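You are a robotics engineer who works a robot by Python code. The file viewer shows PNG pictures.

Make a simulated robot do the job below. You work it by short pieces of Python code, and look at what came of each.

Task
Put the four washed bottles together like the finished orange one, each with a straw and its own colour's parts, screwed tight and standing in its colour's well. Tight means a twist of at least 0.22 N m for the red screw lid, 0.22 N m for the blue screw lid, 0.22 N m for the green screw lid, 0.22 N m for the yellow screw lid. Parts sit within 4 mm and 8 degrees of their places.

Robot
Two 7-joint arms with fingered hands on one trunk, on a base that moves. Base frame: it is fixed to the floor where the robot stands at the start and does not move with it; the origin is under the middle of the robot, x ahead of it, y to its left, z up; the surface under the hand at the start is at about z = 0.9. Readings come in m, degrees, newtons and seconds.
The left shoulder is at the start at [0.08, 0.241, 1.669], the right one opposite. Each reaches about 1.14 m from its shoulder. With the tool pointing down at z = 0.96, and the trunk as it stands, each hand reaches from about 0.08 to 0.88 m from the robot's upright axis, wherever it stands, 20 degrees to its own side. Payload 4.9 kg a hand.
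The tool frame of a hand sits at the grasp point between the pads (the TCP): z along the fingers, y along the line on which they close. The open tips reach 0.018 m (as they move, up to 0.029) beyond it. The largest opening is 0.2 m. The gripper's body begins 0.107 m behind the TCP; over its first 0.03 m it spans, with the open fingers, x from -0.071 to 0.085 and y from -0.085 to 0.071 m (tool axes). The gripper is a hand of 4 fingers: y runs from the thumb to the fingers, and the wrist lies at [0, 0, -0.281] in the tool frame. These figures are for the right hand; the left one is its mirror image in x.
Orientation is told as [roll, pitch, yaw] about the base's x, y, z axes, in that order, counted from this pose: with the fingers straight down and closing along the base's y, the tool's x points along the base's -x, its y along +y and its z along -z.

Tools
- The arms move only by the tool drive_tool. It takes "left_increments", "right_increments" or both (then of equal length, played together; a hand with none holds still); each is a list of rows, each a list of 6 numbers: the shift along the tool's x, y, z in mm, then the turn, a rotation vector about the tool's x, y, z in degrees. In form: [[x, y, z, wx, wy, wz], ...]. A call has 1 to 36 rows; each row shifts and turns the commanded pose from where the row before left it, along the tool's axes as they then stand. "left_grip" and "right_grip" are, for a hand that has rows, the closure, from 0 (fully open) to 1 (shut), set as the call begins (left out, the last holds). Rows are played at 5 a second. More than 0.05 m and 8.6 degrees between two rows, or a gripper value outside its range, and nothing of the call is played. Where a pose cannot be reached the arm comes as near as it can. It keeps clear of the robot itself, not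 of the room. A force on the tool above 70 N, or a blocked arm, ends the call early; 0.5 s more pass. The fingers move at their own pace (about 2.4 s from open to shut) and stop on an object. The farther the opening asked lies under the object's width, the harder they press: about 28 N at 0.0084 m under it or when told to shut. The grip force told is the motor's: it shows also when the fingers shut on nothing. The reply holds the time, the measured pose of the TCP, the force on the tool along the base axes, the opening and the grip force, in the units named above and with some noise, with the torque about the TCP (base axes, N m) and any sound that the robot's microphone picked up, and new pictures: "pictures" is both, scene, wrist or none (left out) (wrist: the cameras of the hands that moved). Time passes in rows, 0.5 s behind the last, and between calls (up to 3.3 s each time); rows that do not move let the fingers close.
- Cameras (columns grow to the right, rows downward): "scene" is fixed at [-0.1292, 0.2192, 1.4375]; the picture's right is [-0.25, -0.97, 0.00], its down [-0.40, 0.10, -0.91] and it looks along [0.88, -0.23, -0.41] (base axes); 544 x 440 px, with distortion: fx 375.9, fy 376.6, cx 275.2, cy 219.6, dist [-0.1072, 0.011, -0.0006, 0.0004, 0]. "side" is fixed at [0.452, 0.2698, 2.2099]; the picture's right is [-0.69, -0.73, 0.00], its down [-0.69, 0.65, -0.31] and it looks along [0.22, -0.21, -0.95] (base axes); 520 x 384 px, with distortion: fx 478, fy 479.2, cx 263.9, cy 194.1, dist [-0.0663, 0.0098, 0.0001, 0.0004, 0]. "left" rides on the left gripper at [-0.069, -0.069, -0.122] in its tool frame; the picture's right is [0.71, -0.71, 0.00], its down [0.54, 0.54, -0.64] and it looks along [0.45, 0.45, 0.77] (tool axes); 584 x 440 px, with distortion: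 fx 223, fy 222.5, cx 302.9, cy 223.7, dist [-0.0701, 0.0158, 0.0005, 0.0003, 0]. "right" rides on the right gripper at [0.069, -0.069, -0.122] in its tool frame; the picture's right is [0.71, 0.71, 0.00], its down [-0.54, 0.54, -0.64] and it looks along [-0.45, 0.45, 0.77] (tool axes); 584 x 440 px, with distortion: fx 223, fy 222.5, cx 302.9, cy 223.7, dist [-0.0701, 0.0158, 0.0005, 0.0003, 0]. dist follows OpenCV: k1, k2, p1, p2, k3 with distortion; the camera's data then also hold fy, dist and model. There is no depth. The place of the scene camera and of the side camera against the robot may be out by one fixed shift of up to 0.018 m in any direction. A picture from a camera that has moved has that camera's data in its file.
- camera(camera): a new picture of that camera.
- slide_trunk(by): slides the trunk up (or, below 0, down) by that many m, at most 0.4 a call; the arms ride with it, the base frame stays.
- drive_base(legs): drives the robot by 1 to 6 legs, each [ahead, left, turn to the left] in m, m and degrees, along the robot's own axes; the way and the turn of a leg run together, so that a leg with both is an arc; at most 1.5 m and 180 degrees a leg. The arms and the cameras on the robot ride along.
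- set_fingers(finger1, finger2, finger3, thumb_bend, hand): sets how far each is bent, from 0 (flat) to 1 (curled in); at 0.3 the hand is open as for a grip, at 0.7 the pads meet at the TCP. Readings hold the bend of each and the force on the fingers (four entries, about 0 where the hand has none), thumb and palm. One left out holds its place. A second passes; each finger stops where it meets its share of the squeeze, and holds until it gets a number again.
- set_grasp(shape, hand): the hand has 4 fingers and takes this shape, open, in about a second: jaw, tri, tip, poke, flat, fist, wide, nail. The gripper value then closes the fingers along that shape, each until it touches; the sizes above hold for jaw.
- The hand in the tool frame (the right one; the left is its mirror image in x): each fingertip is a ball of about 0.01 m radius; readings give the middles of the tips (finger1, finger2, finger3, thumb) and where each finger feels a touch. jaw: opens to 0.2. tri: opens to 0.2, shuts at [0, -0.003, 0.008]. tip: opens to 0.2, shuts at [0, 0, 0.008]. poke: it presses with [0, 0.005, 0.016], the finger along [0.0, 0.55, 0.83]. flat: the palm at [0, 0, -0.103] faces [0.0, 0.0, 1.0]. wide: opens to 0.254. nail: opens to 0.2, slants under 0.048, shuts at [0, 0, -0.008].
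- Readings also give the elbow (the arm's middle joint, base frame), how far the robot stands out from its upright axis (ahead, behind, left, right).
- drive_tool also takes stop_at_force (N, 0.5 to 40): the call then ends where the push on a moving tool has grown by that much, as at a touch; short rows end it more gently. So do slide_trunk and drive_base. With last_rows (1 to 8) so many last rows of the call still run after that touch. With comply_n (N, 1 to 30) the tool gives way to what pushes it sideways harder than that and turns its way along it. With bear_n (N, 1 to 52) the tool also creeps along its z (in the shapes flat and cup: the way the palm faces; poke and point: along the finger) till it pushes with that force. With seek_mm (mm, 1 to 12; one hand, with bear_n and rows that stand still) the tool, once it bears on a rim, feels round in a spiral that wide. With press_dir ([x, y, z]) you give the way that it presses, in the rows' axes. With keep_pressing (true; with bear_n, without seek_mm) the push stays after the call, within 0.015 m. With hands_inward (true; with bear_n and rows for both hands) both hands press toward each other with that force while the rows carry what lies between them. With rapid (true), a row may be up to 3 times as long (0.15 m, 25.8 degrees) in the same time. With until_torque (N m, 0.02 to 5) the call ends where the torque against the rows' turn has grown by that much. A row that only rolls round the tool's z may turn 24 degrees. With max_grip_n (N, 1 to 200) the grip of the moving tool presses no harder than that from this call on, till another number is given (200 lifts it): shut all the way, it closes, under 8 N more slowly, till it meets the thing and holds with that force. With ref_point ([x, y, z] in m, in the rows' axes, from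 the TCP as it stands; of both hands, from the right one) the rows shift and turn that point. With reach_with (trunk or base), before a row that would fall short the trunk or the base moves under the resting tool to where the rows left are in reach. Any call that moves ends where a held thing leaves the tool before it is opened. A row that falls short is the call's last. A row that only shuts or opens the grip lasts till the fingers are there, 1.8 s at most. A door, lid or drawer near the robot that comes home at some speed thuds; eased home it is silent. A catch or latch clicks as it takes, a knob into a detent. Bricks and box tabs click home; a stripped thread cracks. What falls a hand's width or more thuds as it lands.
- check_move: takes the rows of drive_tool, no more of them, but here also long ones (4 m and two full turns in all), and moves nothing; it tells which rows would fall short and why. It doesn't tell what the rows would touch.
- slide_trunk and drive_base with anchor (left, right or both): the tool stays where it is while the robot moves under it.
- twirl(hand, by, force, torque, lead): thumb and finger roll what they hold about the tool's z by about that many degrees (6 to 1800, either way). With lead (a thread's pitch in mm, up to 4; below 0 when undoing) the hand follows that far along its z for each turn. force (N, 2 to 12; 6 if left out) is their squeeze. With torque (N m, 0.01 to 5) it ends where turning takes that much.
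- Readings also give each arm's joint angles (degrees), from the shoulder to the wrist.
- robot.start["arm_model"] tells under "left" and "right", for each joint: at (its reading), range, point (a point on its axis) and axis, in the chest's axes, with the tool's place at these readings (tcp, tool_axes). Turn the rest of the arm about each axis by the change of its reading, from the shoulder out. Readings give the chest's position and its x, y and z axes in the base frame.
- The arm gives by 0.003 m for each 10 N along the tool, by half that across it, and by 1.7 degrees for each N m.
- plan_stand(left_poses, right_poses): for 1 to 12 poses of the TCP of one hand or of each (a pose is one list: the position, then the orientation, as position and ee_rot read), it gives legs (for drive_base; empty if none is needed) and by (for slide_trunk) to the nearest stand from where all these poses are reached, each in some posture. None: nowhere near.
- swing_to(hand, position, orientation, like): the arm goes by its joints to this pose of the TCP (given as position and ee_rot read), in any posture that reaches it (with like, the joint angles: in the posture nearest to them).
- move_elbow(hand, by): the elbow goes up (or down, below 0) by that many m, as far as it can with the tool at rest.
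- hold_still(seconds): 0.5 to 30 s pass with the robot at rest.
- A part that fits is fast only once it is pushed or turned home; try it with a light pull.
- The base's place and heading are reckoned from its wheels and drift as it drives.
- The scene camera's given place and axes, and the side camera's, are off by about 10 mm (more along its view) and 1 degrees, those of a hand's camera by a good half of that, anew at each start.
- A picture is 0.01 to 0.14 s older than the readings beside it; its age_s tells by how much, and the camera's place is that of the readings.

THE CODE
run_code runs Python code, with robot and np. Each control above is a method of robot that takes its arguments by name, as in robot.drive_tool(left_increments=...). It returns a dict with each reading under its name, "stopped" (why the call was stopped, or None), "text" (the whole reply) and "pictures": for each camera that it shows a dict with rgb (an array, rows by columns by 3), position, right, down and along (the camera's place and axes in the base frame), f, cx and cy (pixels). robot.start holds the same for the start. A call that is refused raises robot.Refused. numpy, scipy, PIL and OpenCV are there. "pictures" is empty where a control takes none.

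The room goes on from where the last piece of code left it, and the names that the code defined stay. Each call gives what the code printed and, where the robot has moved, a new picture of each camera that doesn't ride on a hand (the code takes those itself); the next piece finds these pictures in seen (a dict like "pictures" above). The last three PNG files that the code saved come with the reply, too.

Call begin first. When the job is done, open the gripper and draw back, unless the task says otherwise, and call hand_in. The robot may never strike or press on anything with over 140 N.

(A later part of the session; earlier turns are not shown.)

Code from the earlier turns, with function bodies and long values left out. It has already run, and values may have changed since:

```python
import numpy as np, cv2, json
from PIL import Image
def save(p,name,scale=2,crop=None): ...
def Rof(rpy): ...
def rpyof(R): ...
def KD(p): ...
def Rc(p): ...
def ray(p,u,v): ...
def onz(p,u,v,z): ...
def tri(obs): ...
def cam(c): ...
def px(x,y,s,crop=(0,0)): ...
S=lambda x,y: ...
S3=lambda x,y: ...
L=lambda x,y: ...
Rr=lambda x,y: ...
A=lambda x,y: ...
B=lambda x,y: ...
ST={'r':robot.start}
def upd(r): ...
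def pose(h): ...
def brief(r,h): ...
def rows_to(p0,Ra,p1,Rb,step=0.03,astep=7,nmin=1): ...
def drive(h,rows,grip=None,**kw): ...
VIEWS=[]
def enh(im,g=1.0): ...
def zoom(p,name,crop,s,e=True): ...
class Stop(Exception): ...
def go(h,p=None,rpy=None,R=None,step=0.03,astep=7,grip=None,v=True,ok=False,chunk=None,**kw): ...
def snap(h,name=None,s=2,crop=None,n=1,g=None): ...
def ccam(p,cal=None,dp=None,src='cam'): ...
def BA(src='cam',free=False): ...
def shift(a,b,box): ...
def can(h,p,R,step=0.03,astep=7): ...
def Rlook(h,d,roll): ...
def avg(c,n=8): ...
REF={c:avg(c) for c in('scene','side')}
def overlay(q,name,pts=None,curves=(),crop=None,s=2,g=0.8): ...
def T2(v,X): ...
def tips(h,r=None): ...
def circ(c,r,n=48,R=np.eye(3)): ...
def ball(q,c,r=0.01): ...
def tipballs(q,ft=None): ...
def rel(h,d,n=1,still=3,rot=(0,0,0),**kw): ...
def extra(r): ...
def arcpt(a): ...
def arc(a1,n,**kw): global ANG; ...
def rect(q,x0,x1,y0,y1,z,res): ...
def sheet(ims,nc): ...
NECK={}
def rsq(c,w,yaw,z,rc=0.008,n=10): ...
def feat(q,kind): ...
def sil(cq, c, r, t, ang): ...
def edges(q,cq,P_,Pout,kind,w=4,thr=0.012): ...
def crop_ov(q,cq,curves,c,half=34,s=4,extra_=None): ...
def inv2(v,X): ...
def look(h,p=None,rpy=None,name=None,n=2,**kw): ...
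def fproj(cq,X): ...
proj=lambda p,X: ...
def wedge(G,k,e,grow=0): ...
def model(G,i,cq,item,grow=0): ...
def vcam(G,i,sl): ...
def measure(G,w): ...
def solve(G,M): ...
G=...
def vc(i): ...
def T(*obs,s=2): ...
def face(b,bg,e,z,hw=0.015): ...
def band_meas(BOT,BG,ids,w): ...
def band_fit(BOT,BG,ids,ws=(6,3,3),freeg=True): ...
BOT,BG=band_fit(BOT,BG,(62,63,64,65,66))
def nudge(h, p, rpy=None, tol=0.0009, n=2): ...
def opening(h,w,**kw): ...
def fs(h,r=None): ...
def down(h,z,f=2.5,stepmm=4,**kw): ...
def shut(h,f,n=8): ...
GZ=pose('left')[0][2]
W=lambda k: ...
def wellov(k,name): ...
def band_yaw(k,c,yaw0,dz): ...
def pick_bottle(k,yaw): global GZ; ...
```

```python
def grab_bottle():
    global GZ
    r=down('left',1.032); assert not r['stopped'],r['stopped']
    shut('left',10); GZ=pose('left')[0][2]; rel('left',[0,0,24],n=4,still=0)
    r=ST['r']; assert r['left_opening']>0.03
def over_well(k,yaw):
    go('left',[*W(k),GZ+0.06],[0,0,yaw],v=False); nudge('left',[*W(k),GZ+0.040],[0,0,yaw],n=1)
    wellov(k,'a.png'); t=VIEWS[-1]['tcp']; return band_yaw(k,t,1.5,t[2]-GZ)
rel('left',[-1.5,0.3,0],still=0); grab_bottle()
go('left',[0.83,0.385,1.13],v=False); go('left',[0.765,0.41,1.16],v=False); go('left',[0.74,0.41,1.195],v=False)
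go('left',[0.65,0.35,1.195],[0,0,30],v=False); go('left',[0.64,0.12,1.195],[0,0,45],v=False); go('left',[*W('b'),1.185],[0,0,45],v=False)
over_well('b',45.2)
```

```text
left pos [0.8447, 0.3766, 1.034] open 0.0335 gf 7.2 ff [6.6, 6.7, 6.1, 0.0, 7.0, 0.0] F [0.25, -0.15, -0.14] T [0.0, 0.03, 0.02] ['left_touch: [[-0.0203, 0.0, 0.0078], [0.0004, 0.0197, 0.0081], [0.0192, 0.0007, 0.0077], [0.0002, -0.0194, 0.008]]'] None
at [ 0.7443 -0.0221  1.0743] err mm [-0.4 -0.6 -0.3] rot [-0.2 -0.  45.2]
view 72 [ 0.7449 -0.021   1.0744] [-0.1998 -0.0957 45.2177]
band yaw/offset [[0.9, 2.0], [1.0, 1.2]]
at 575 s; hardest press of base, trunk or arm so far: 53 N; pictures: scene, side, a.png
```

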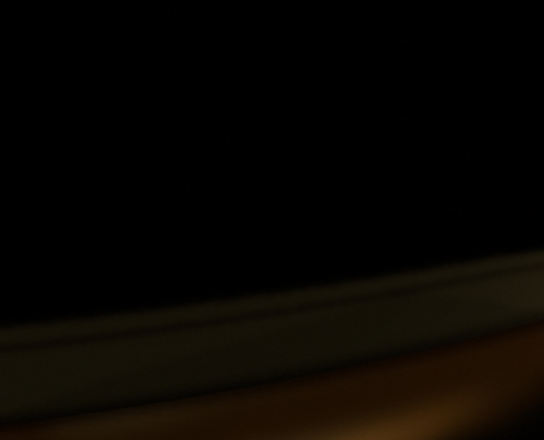

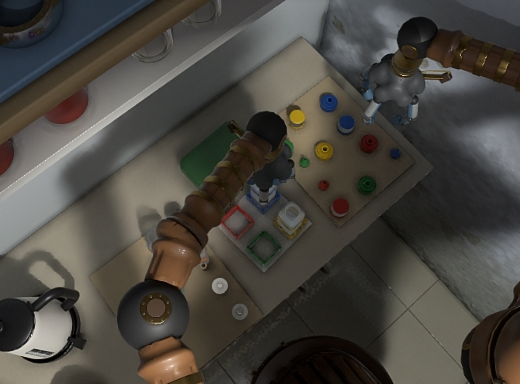

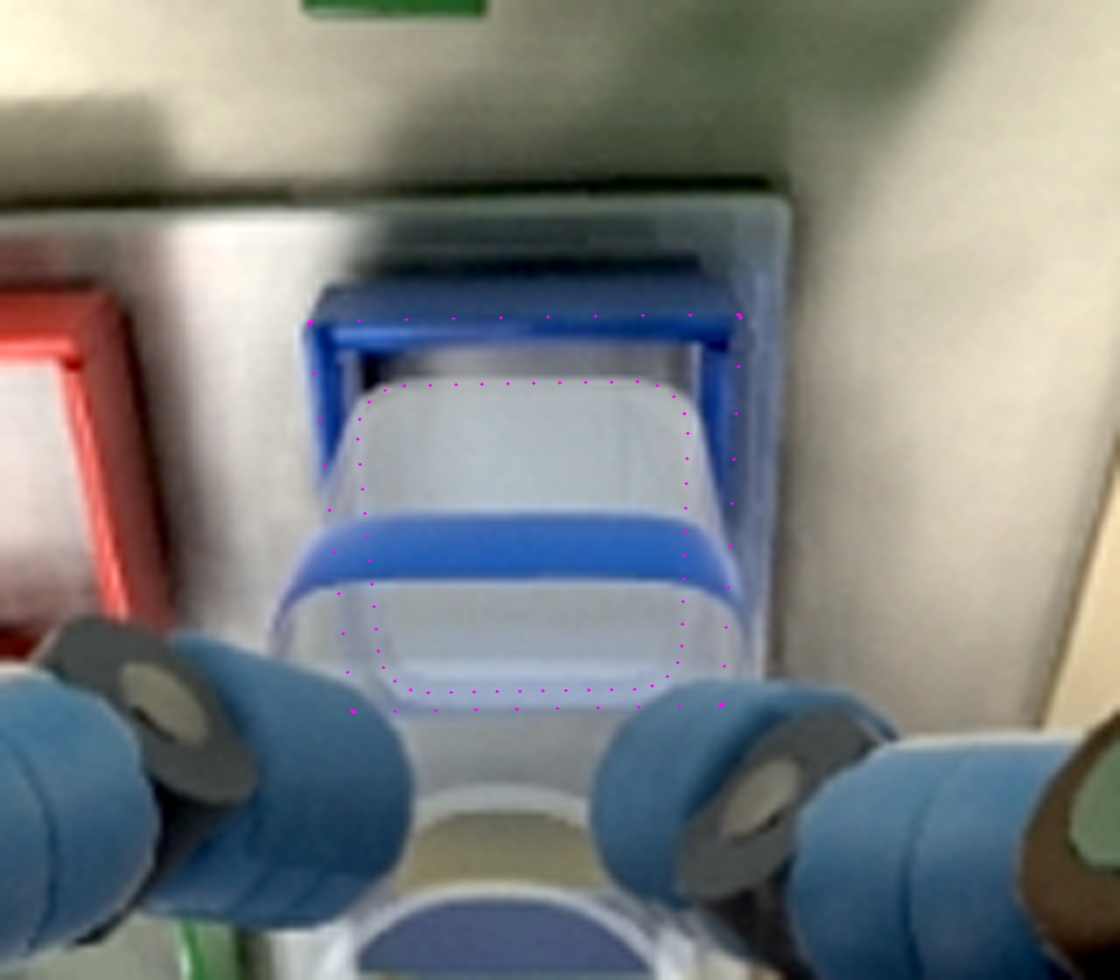

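```python
def seat_bottle(k):
    r=down('left',GZ-0.006,f=3,stepmm=3); dz=pose('left')[0][2]-GZ; r=drive('left',[[0]*6]*3); fs('left'); print('dz',dz)
    assert dz<0.003
    opening('left',0.060,max_grip_n=200); rel('left',[0,0,60],n=5,still=0)
rel('left',[-1.2,-1.2,0],still=0); seat_bottle('b')
go('left',[0.76,0.0,1.14],v=False); go('left',[0.80,0.20,1.15],[0,0,75],v=False)
pick_bottle('r',78)
```

```text
left pos [0.7431, -0.0244, 1.0318] open 0.0341 gf 9.9 ff [9.4, 9.1, 7.7, 0.0, 10.0, 0.0] F [0.47, 0.66, 0.74] T [0.03, 0.02, 0.06] ['left_touch: [[-0.0201, -0.0003, 0.0076], [0.0003, 0.0196, 0.0079], [0.0192, -0.0001, 0.0088], [0.0001, -0.0195, 0.0078]]'] None
dz -0.0023999999999999577
at [0.8339 0.2742 1.0593] err mm [ 0.3 -0.2  0.7] rot [-0.   0.3 78. ]
view 73 [0.834  0.2756 1.0591] [-0.0694  0.2366 78.0641]
band yaw/offset [[-37.2, 1.5], [-37.6, 1.1]]
at 590 s; hardest press of base, trunk or arm so far: 53 N; pictures: scene, side, a.png
```

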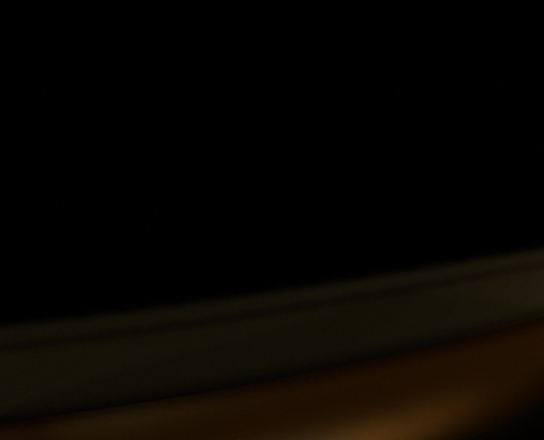

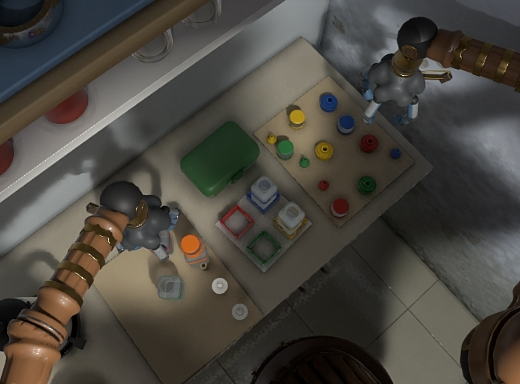

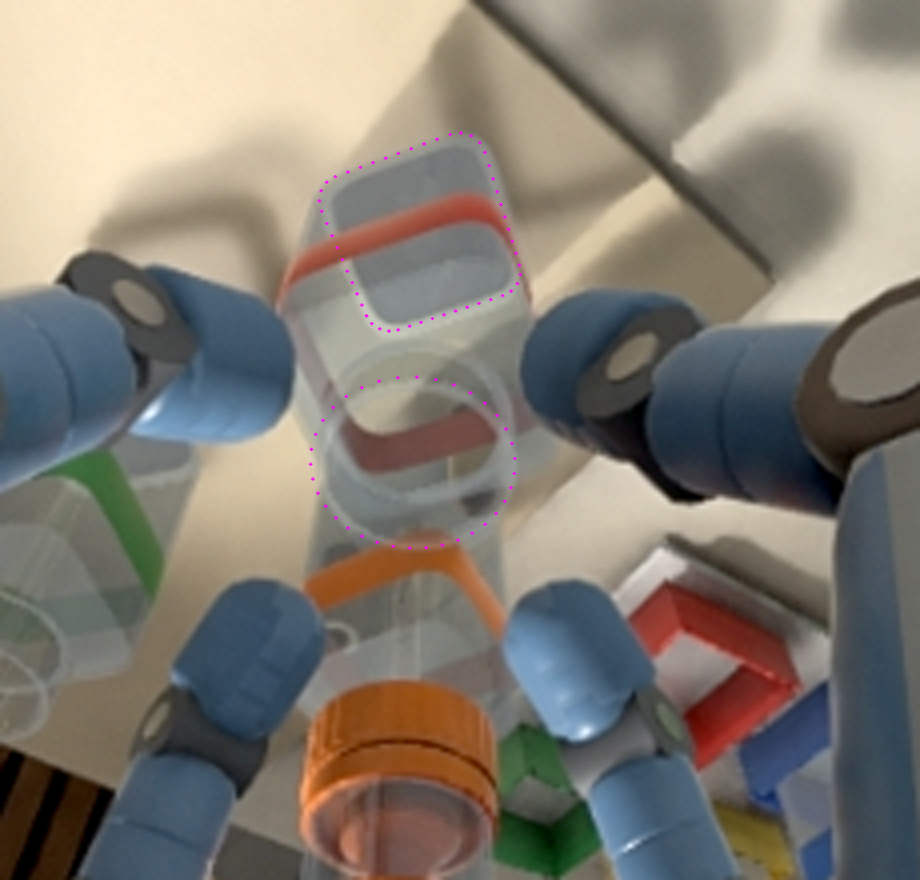

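```python
grab_bottle()
go('left',[0.836,0.274,1.15],v=False); go('left',[0.845,0.20,1.155],v=False); go('left',[0.82,0.11,1.155],[0,0,100],v=False); go('left',[*W('r'),1.15],[0,0,117],v=False)
ya=over_well('r',117)
```

```text
left pos [0.8351, 0.2728, 1.0321] open 0.0368 gf 10.3 ff [9.0, 7.7, 8.5, 0.0, 7.8, 0.1] F [0.26, 0.01, 0.25] T [-0.01, 0.0, 0.0] ['left_touch: [[-0.0187, 0.001, 0.0095], [0.0007, 0.0208, 0.0064], [0.0196, -0.0017, 0.0082], [-0.0012, -0.0201, 0.0068]]'] None
at [0.7394 0.0808 1.071 ] err mm [1.4 0.5 1.1] rot [ -0.2  -0.  116.6]
view 74 [0.7384 0.0811 1.0715] [ -0.2579   0.0645 116.5849]
band yaw/offset [[7.1, 1.0], [7.5, 0.7]]
at 606 s; hardest press of base, trunk or arm so far: 53 N; pictures: scene, side, a.png
```

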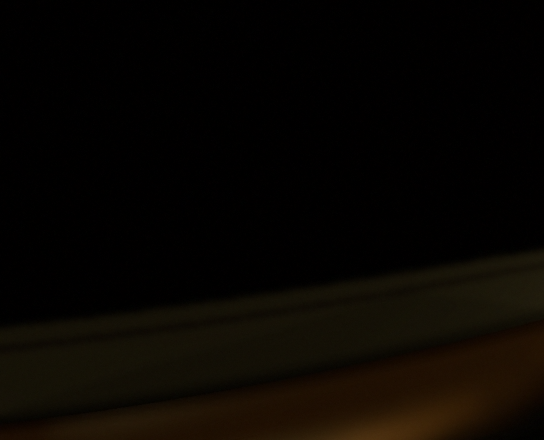

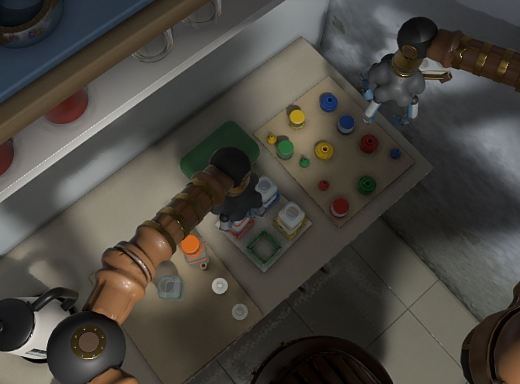

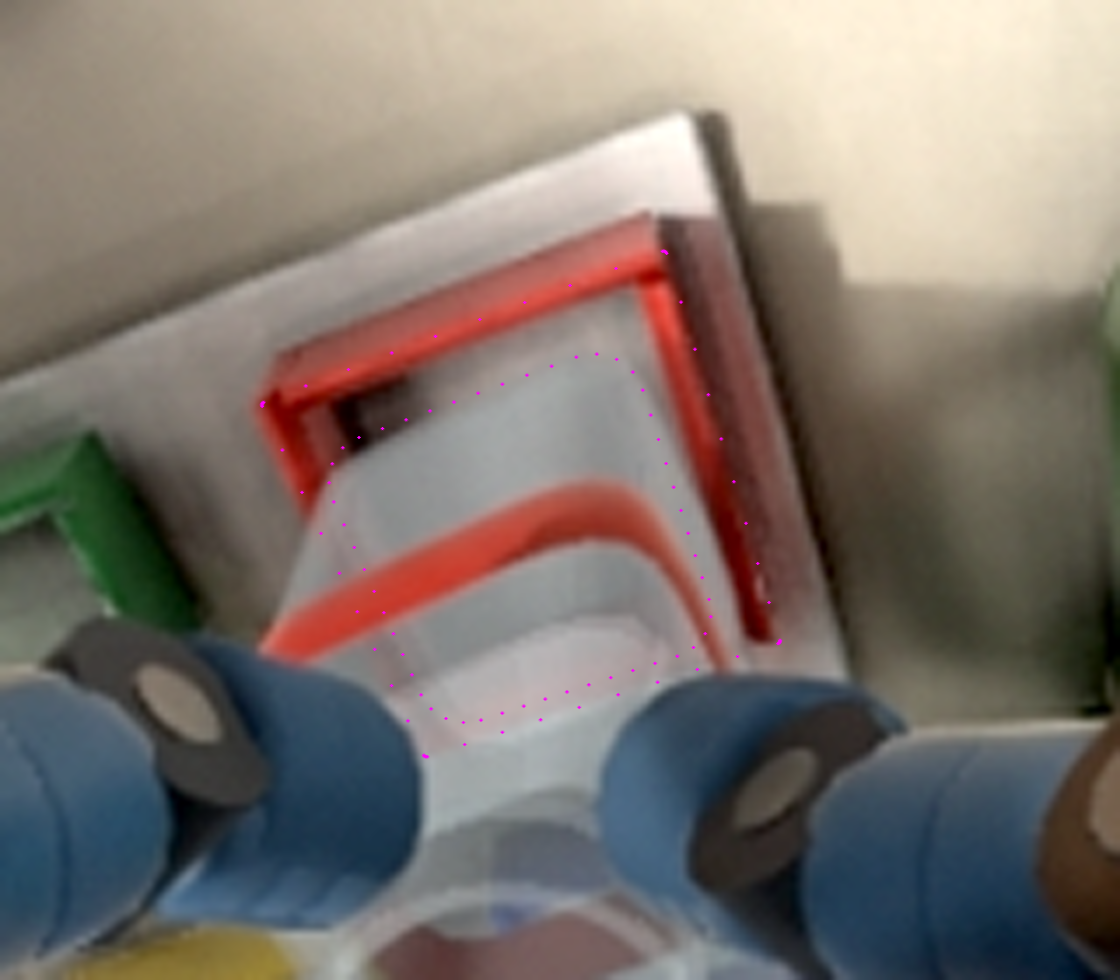

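```python
nudge('left',[*W('r'),GZ+0.038],[0,0,110.8],n=2)
wellov('r','a.png'); t=VIEWS[-1]['tcp']; band_yaw('r',t,1.5,t[2]-GZ)
```

```text
at [0.7409 0.0808 1.0709] err mm [-0.1  0.5 -0.8] rot [  0.1  -0.  110.8]
view 75 [0.7405 0.0819 1.0704] [  0.1615  -0.0607 110.7625]
band yaw/offset [[1.9, 0.6], [2.5, 0.3]]
at 610 s; hardest press of base, trunk or arm so far: 53 N; pictures: scene, side, a.png
```

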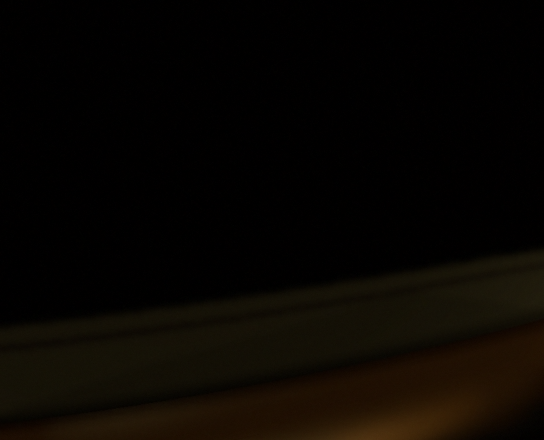

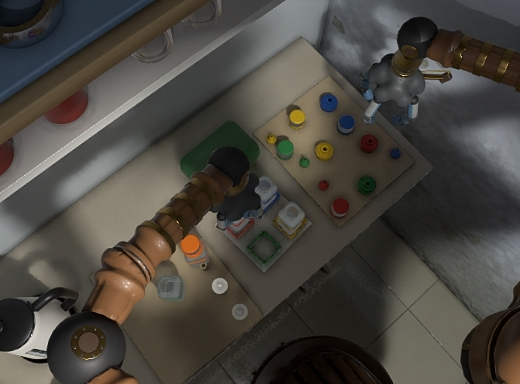

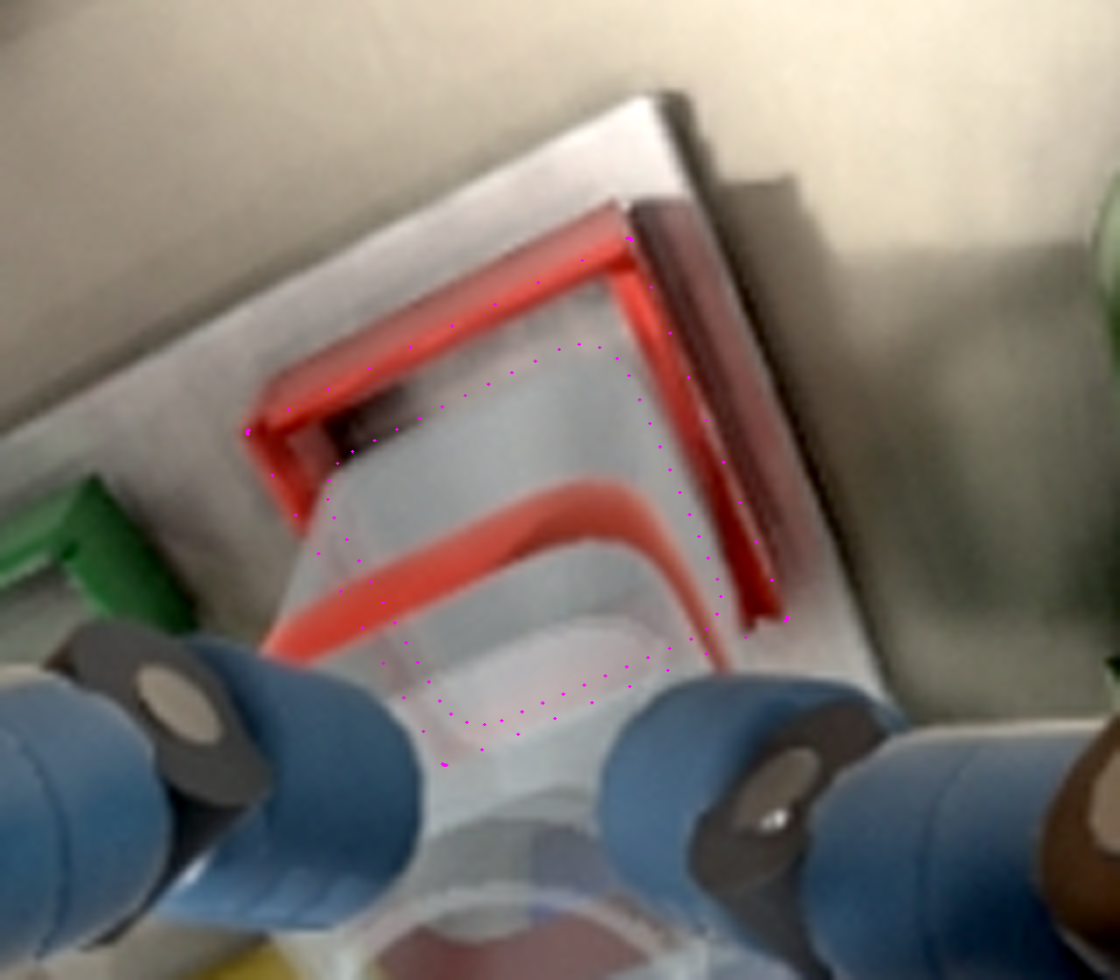

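```python
seat_bottle('r')
go('left',[0.73,0.09,1.15],v=False); go('left',[0.71,0.30,1.15],[0,0,59],v=False)
pick_bottle('g',59)
```

```text
left pos [0.7415, 0.0821, 1.0322] open 0.0366 gf 9.8 ff [8.8, 8.1, 9.3, 0.0, 9.3, 0.0] F [0.2, -0.5, 0.86] T [-0.02, 0.02, -0.01] ['left_touch: [[-0.0192, 0.0004, 0.0077], [-0.0001, 0.0196, 0.0082], [0.0198, -0.0016, 0.0071], [-0.0011, -0.0187, 0.0068]]'] None
dz 9.999999999998899e-05
at [0.7205 0.3305 1.0604] err mm [ 0.2 -0.2 -0.4] rot [ 0.2  0.1 59.2]
view 76 [0.7197 0.3319 1.0604] [ 0.1107  0.0378 59.2855]
band yaw/offset [[-46.0, 1.7]]
at 627 s; hardest press of base, trunk or arm so far: 53 N; pictures: scene, side, a.png
```

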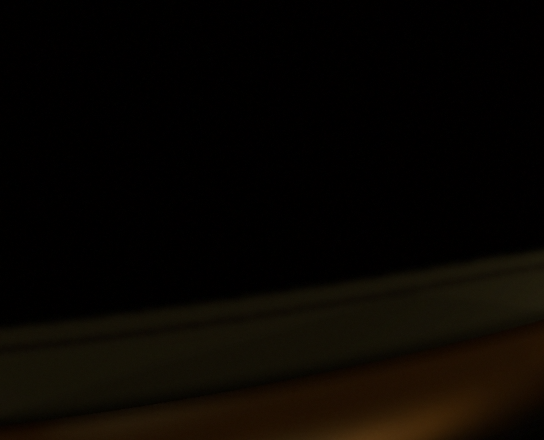

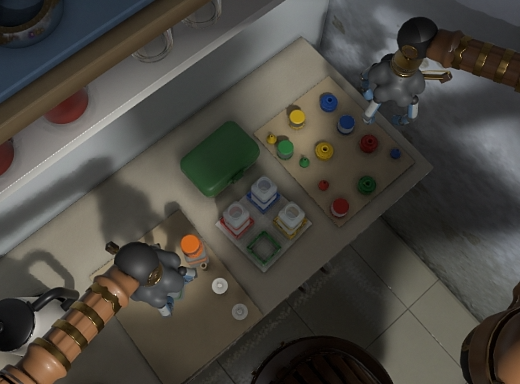

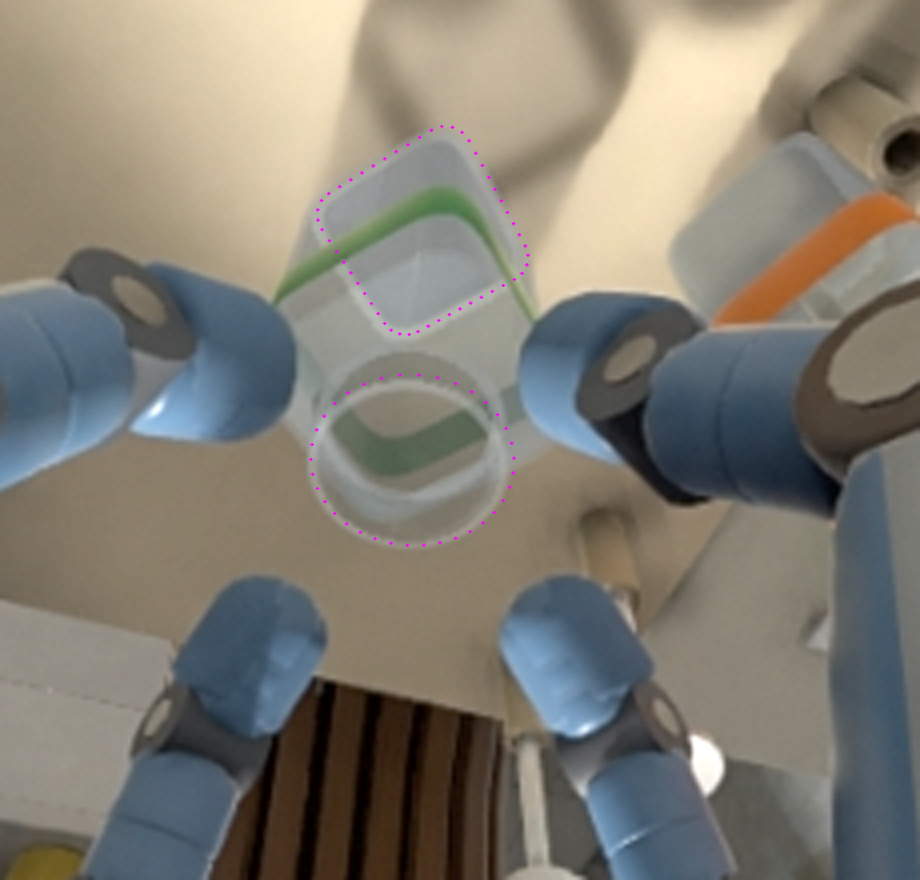

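```python
r=down('left',1.034); assert not r['stopped']
shut('left',10); GZ=pose('left')[0][2]; rel('left',[0,0,24],n=4,still=0)
go('left',[0.715,0.335,1.19],v=False); go('left',[0.65,0.32,1.195],[0,0,75],v=False); go('left',[0.638,0.12,1.195],[0,0,106],v=False); go('left',[*W('g'),1.18],[0,0,106.3],v=False)
ya=over_well('g',106.3)
if abs(ya-1.5)>1.2:
    nudge('left',[*W('g'),GZ+0.038],[0,0,106.3+1.5-ya],n=2); wellov('g','a.png'); t=VIEWS[-1]['tcp']; band_yaw('g',t,1.5,t[2]-GZ)
```

```text
left pos [0.7196, 0.3303, 1.0343] open 0.0363 gf 10.3 ff [8.6, 9.0, 8.6, 0.0, 8.2, 0.0] F [-0.27, -0.07, -0.03] T [-0.03, 0.02, 0.03] ['left_touch: [[-0.0207, -0.0007, 0.0076], [0.0001, 0.0181, 0.008], [0.0181, -0.0018, 0.0085], [0.0001, -0.0211, 0.0076]]'] None
at [0.6358 0.0782 1.0731] err mm [0.9 0.1 1.2] rot [  0.1  -0.  106.4]
view 77 [0.6358 0.079  1.0725] [  0.036   -0.0139 106.4132]
band yaw/offset [[1.8, 2.9], [1.2, 2.9]]
at 644 s; hardest press of base, trunk or arm so far: 53 N; pictures: scene, side, a.png
```

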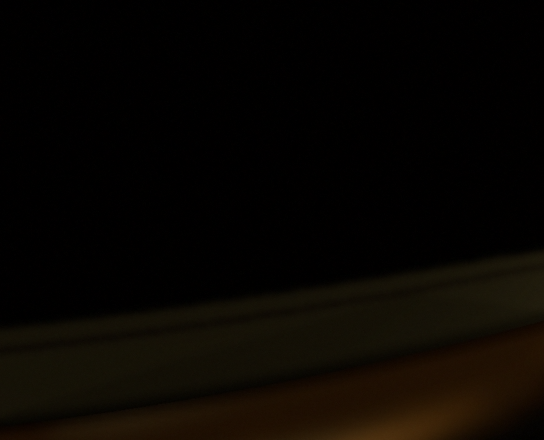

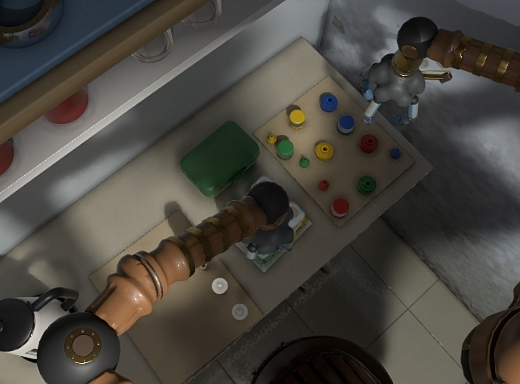

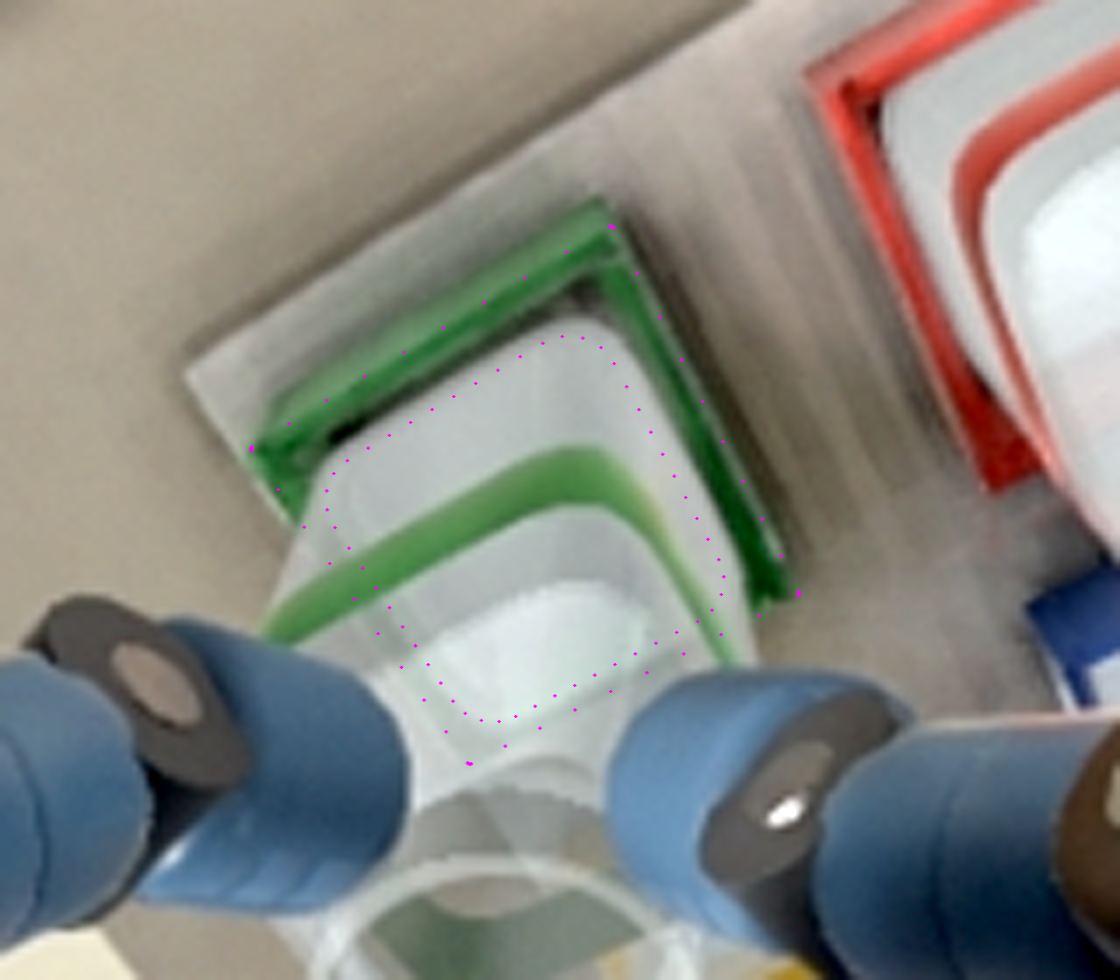

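```python
rel('left',[0,-2.5,0],still=0); seat_bottle('g')
go('left',[0.635,0.09,1.13],v=False)
upd(robot.set_grasp(shape='jaw',hand='left')); opening('left',0.19,max_grip_n=200)
i0=len(VIEWS)
look('left',[0.60,0.25,1.10],[0,0,135],n=4); zoom(VIEWS[-1],'a.png',(170,60,430,260),4)
look('left',[0.60,0.24,1.10],[0,0,45],n=4); zoom(VIEWS[-1],'b.png',(170,60,430,260),4)
look('left',[0.585,0.36,1.02],[0,0,135],n=4); zoom(VIEWS[-1],'c.png',(170,170,430,370),4)
```

```text
left pos [0.6356, 0.0739, 1.0345] open 0.0368 gf 10.3 ff [9.6, 8.9, 9.2, 0.0, 8.5, 0.0] F [-0.87, 0.39, 0.44] T [-0.02, 0.07, -0.01] ['left_touch: [[-0.0207, -0.0011, 0.008], [-0.0002, 0.0179, 0.0079], [0.0184, -0.0018, 0.0074], [0.0001, -0.0207, 0.007]]'] None
dz 0.00029999999999996696
view 78 [0.5978 0.2492 1.1027] [ -0.3594  -0.1322 135.0684]
view 79 [0.6006 0.242  1.099 ] [ 0.0807  0.3632 45.3945]
view 80 [0.5848 0.3523 1.0318] [  0.3111   5.6265 133.1147]
at 667 s; hardest press of base, trunk or arm so far: 53 N; pictures: scene, side, a.png, b.png, c.png
```

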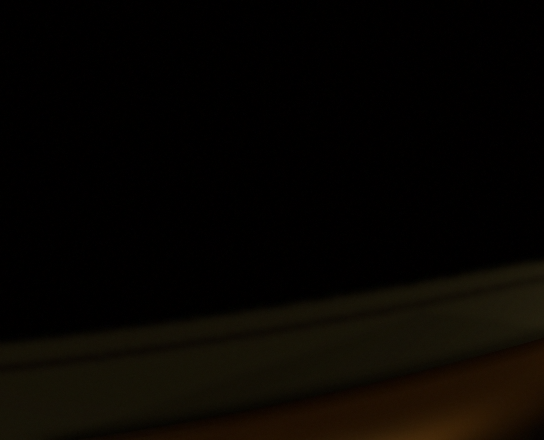

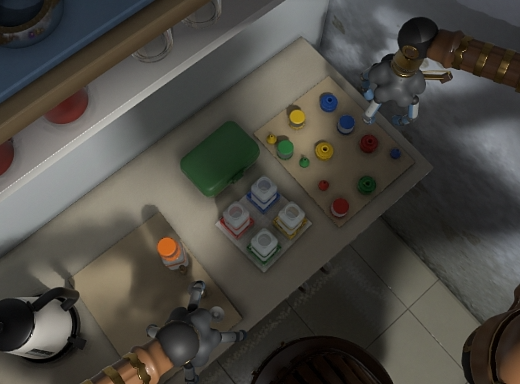

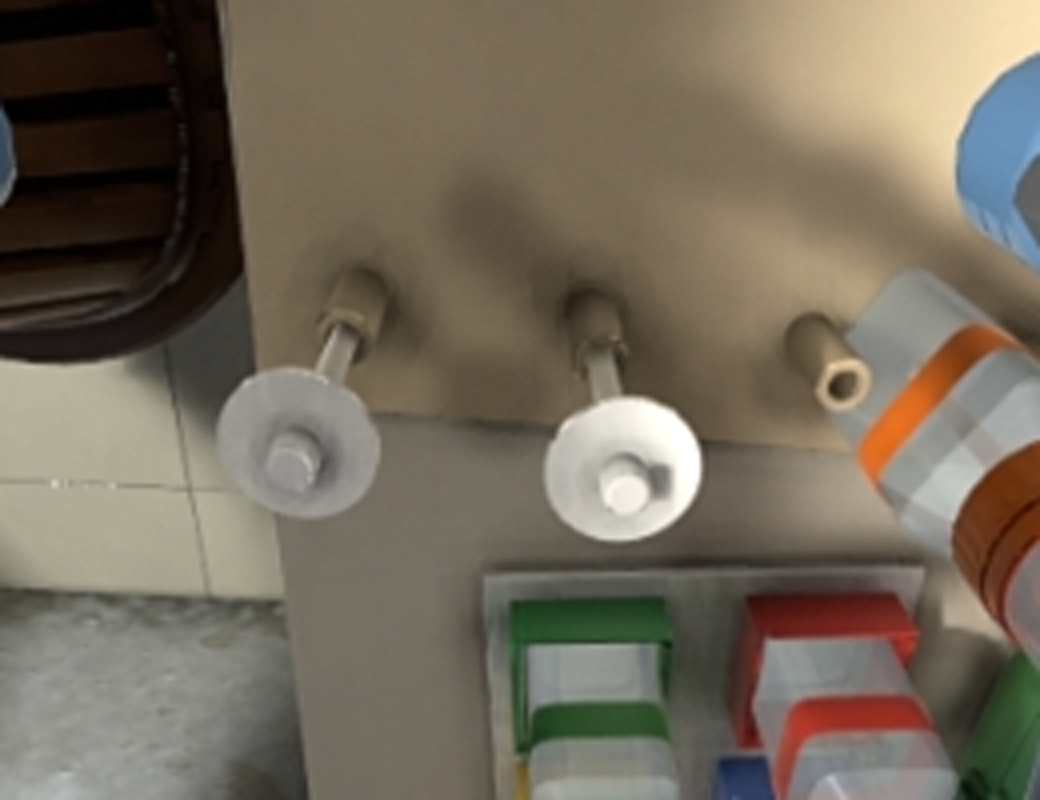

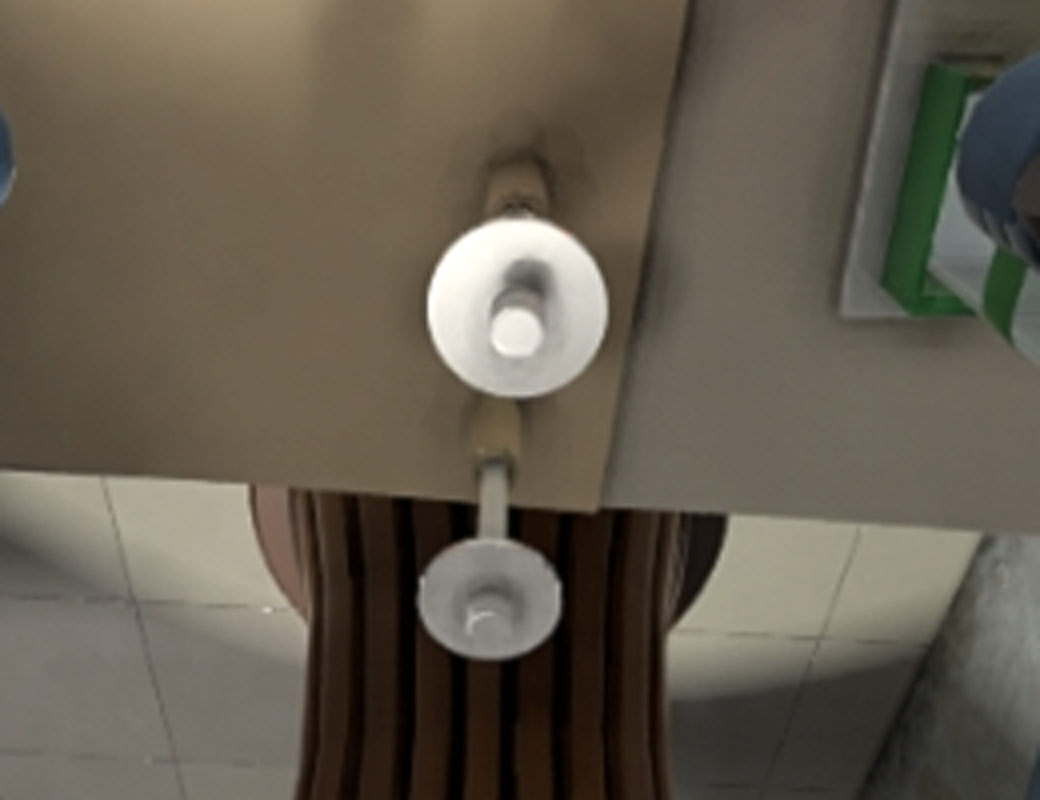

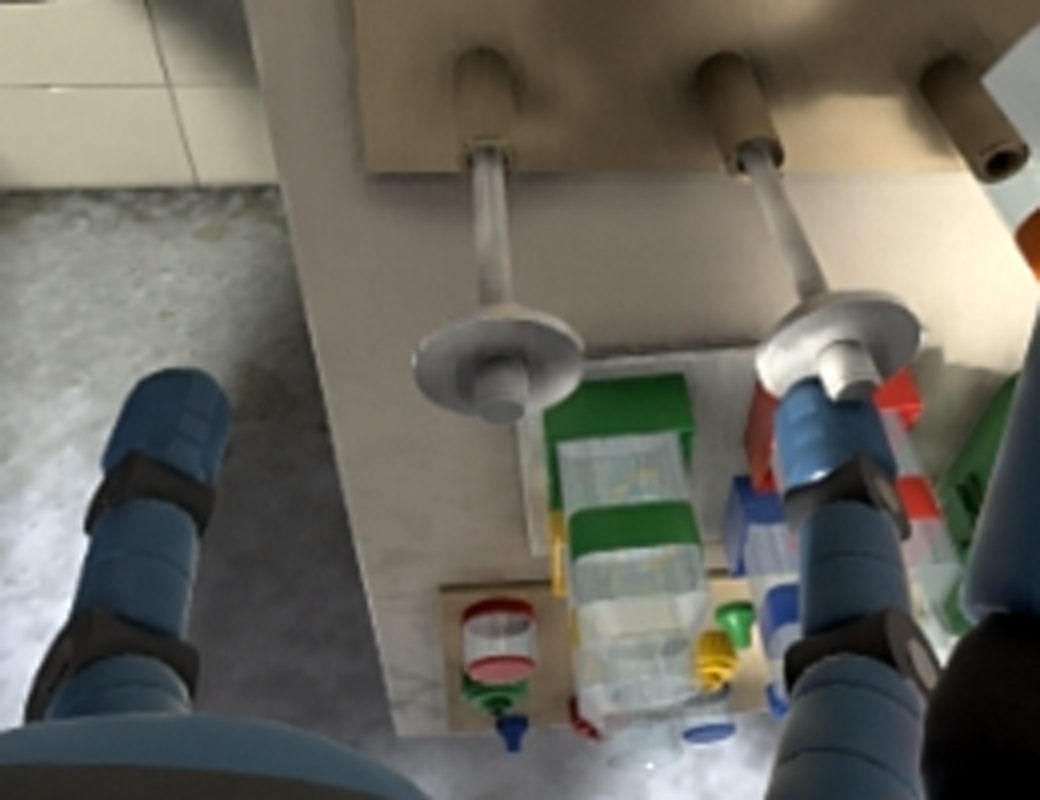

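```python
print(ST['r']['text'])
save(enh(VIEWS[80]['rgb'],0.8),'a.png',2)
```

```text
clock: 667.0
left_position: [0.5865, 0.3514, 1.0316]
left_ee_rot: [0.3, 5.5, 133.3]
left_ft_force: [-1.2, -10.7, 25.1]
left_mean force: [-2.06, -9.42, 23.64]
left_wrist_torque: [-2.13, -2.01, -0.97]
left_opening: 0.1915
left_grip_force: 0.1
left_shape: jaw
left_bend: [0.32, 0.32, 0.31, 0.32]
left_finger forces: [0.0, 0.0, 29.0, 0.0, 0.2, 0.0]
left_fingertips: [[-0.106, 0.0, 0.0088], [0.0003, 0.1044, 0.0078], [0.1087, -0.0005, 0.0074], [0.0006, -0.105, 0.0075]]
left_touch: [-, -, [0.1128, -0.0016, 0.0138], -]
left_joint angles: [33.3, 99.5, -122.7, 129.2, -109.1, 55.0, 142.3]
left_elbow: [0.5651, 0.7272, 1.5328]
right_position: [0.6604, -0.3618, 1.1425]
right_ee_rot: [0.1, 0.1, 0.2]
right_ft_force: [0.5, -0.3, -0.1]
right_mean force: [-0.09, 0.01, 0.02]
right_wrist_torque: [-0.02, 0.0, 0.01]
right_opening: 0.0702
right_grip_force: 0.1
right_shape: jaw
right_bend: [0.56, 0.56, 0.56, 0.56]
right_finger forces: [0.0, 0.1, 0.0, 0.0, 0.0, 0.1]
right_fingertips: [[0.045, 0.0002, 0.0083], [0.0001, 0.0436, 0.0089], [-0.045, -0.0002, 0.0081], [-0.0009, -0.0454, 0.0084]]
right_joint angles: [85.7, 96.8, -103.4, 100.7, 94.1, -75.6, -75.8]
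right_elbow: [0.263, -0.4182, 1.5223]
trunk travel left (down, up): [-0.502, 0.338]
robot x, y, heading: [0.0987, 0.2648, 0.5]
stands out: [0.648, 0.3, 0.54, 0.759]
chest position: [0.1026, 0.2602, 1.4827]
chest axes: [[0.9999, 0.0109, -0.0021], [-0.0109, 0.9999, 0.0029], [0.0021, -0.0029, 1.0]]
hardest press of base, trunk or arm so far: 53 N
stops so far: 2
at 667 s; hardest press of base, trunk or arm so far: 53 N; pictures: a.png
```

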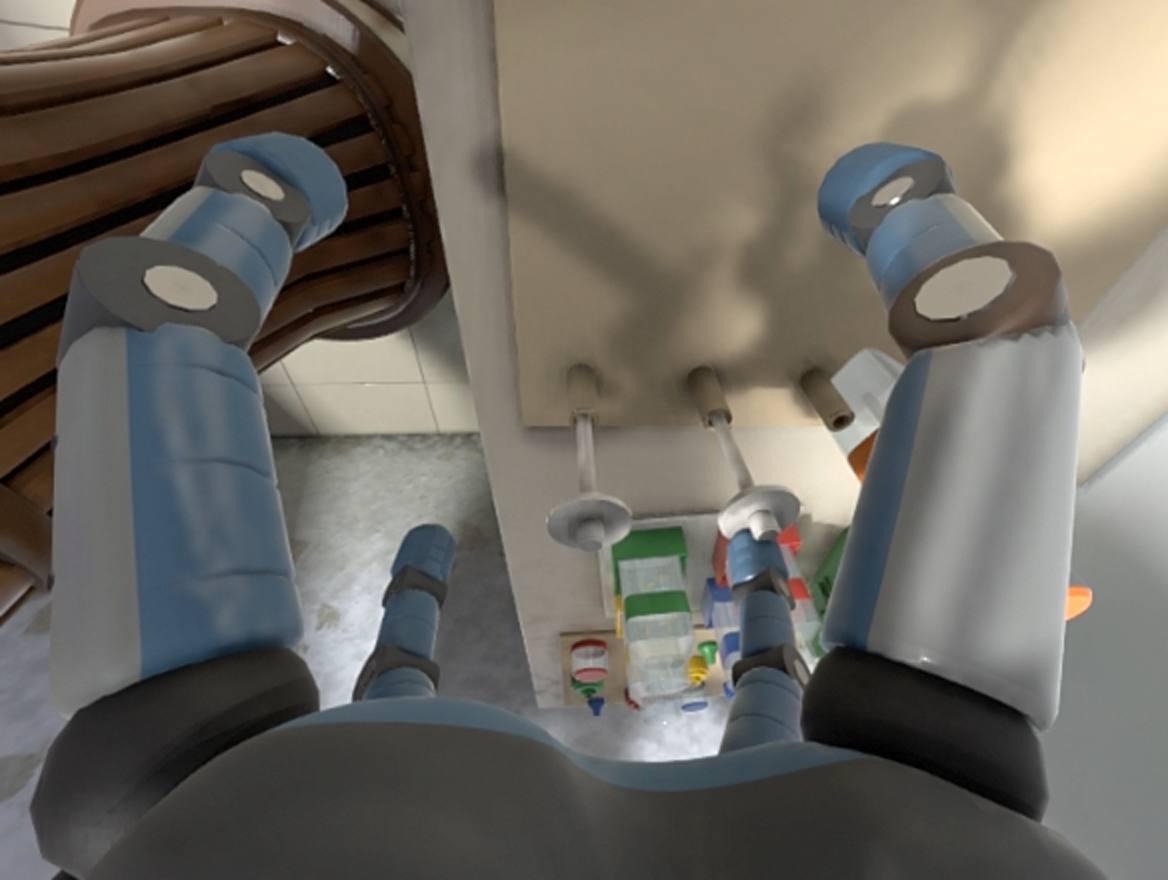

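```python
Rc_=Rof([0,0,135])
rows=[list(map(float,Rc_.T@np.array(d)))+[0,0,0] for d in ([0,-3,3],[0,-3,3],[0,-3,4],[0,0,5],[0,0,5],[0,0,10],[0,0,20],[0,0,30],[0,0,30])]
r=drive('left',rows+[[0]*6]*2); fs('left'); print(r['left_ee_rot'])
go('left',[0.62,0.46,1.16],[0,0,135],v=False)
q=look('left',n=3); save(enh(q['rgb'],0.8),'a.png',2)
sd=avg('side',4)
Image.fromarray(np.hstack([cv2.resize(enh(p['rgb'][190:384,60:280]),None,fx=3,fy=3,interpolation=cv2.INTER_CUBIC) for p in (REF['side'],sd)])).save('b.png')
```

```text
left pos [0.586, 0.3501, 1.1308] open 0.1893 gf 0.0 ff [0.1, 0.1, 0.0, 0.0, 0.0, 0.0] F [-0.28, -0.19, 0.38] T [-0.01, -0.02, -0.06] [] None
[-0.2, -0.1, 134.9]
view 81 [0.6198 0.4618 1.1591] [ -0.0622   0.0598 134.7363]
at 672 s; hardest press of base, trunk or arm so far: 53 N; pictures: scene, side, a.png, b.png
```

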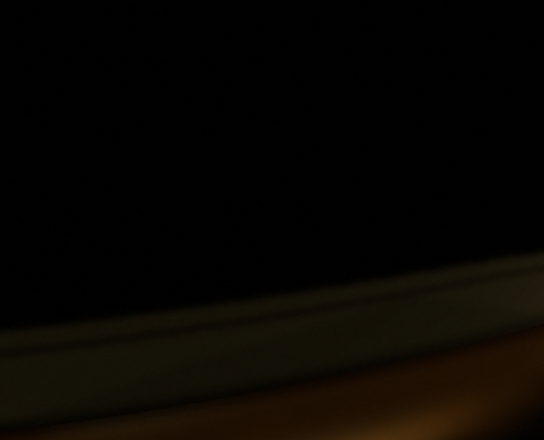

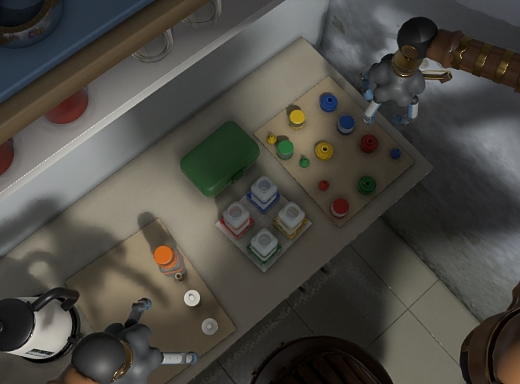

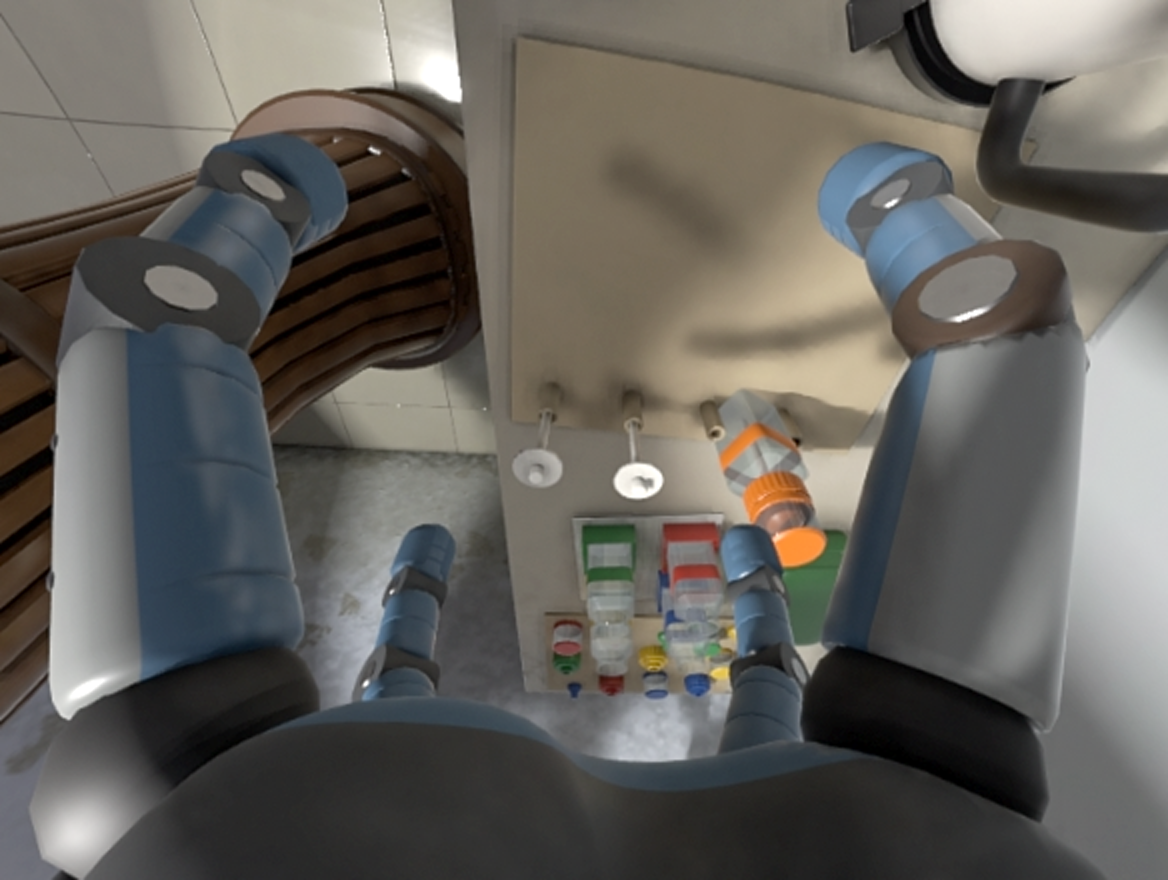

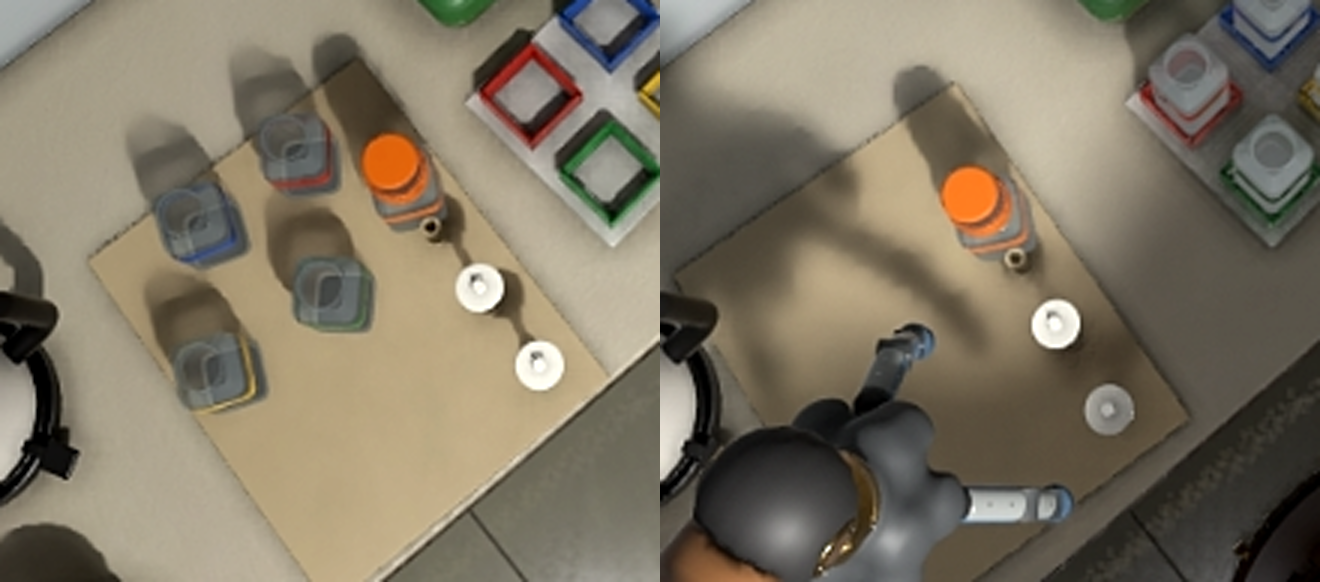

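```python
sp=lambda x,y,z=0.905:onz(sd,*px(x,y,3,(60,190)),z)[:2]
A0=np.array([sp(357,57),sp(610,378),sp(90,260),sp(391,161,1.08),sp(431,228,.957)]);A1=np.array([sp(297,83),sp(528,418),sp(15,272),sp(310,195,1.08),sp(356,259,.957)])
print(A0,A1,A0-A1)
def rigid(A,B):
    a=A-A.mean(0);b=B-B.mean(0);th=np.arctan2((a[:,0]*b[:,1]-a[:,1]*b[:,0]).sum(),(a*b).sum());R=np.array([[np.cos(th),-np.sin(th)],[np.sin(th),np.cos(th)]])
    return th,lambda p:(np.array(p)-A.mean(0))@R.T+B.mean(0)
th,f_=rigid(A1,A0);c0=np.array([0.71,0.46]);print(np.degrees(th),f_(c0)-c0)
opening('left',0.08,max_grip_n=200)
go('left',[*c0,1.14],[0,0,135],v=False); go('left',[*c0,0.96],v=False)
r=down('left',0.915,f=4,stepmm=3); fs('left'); print(tips('left'))
```

```text
[[0.8952 0.1839]
 [0.5151 0.2133]
 [0.9174 0.4882]
 [0.7507 0.2319]
 [0.7138 0.2414]] [[0.915  0.2419]
 [0.5398 0.2894]
 [0.9563 0.5461]
 [0.7744 0.2972]
 [0.7385 0.3072]] [[-0.0197 -0.0579]
 [-0.0247 -0.0762]
 [-0.039  -0.0579]
 [-0.0237 -0.0653]
 [-0.0247 -0.0658]]
2.9083607465594343 [-0.0325 -0.0686]
left pos [0.71, 0.4579, 0.9285] open 0.0785 gf 0.1 ff [0.4, 0.0, 0.0, 0.0, 0.0, 0.1] F [0.4, 0.3, 0.2] T [-0.03, 0.05, -0.03] ['left_touch: [[-0.0489, 0.004, 0.0201], -, -, -]'] stopped in row 14 (left hand): the force on the tool changed by as much as was asked; the commanded pose now lies on the row's line, as far along as the tool got
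[[0.6749 0.4941 0.9203]
 [0.6745 0.4227 0.9204]
 [0.7464 0.4229 0.9205]
 [0.7459 0.493  0.9208]]
at 681 s; hardest press of base, trunk or arm so far: 53 N; pictures: scene, side
```

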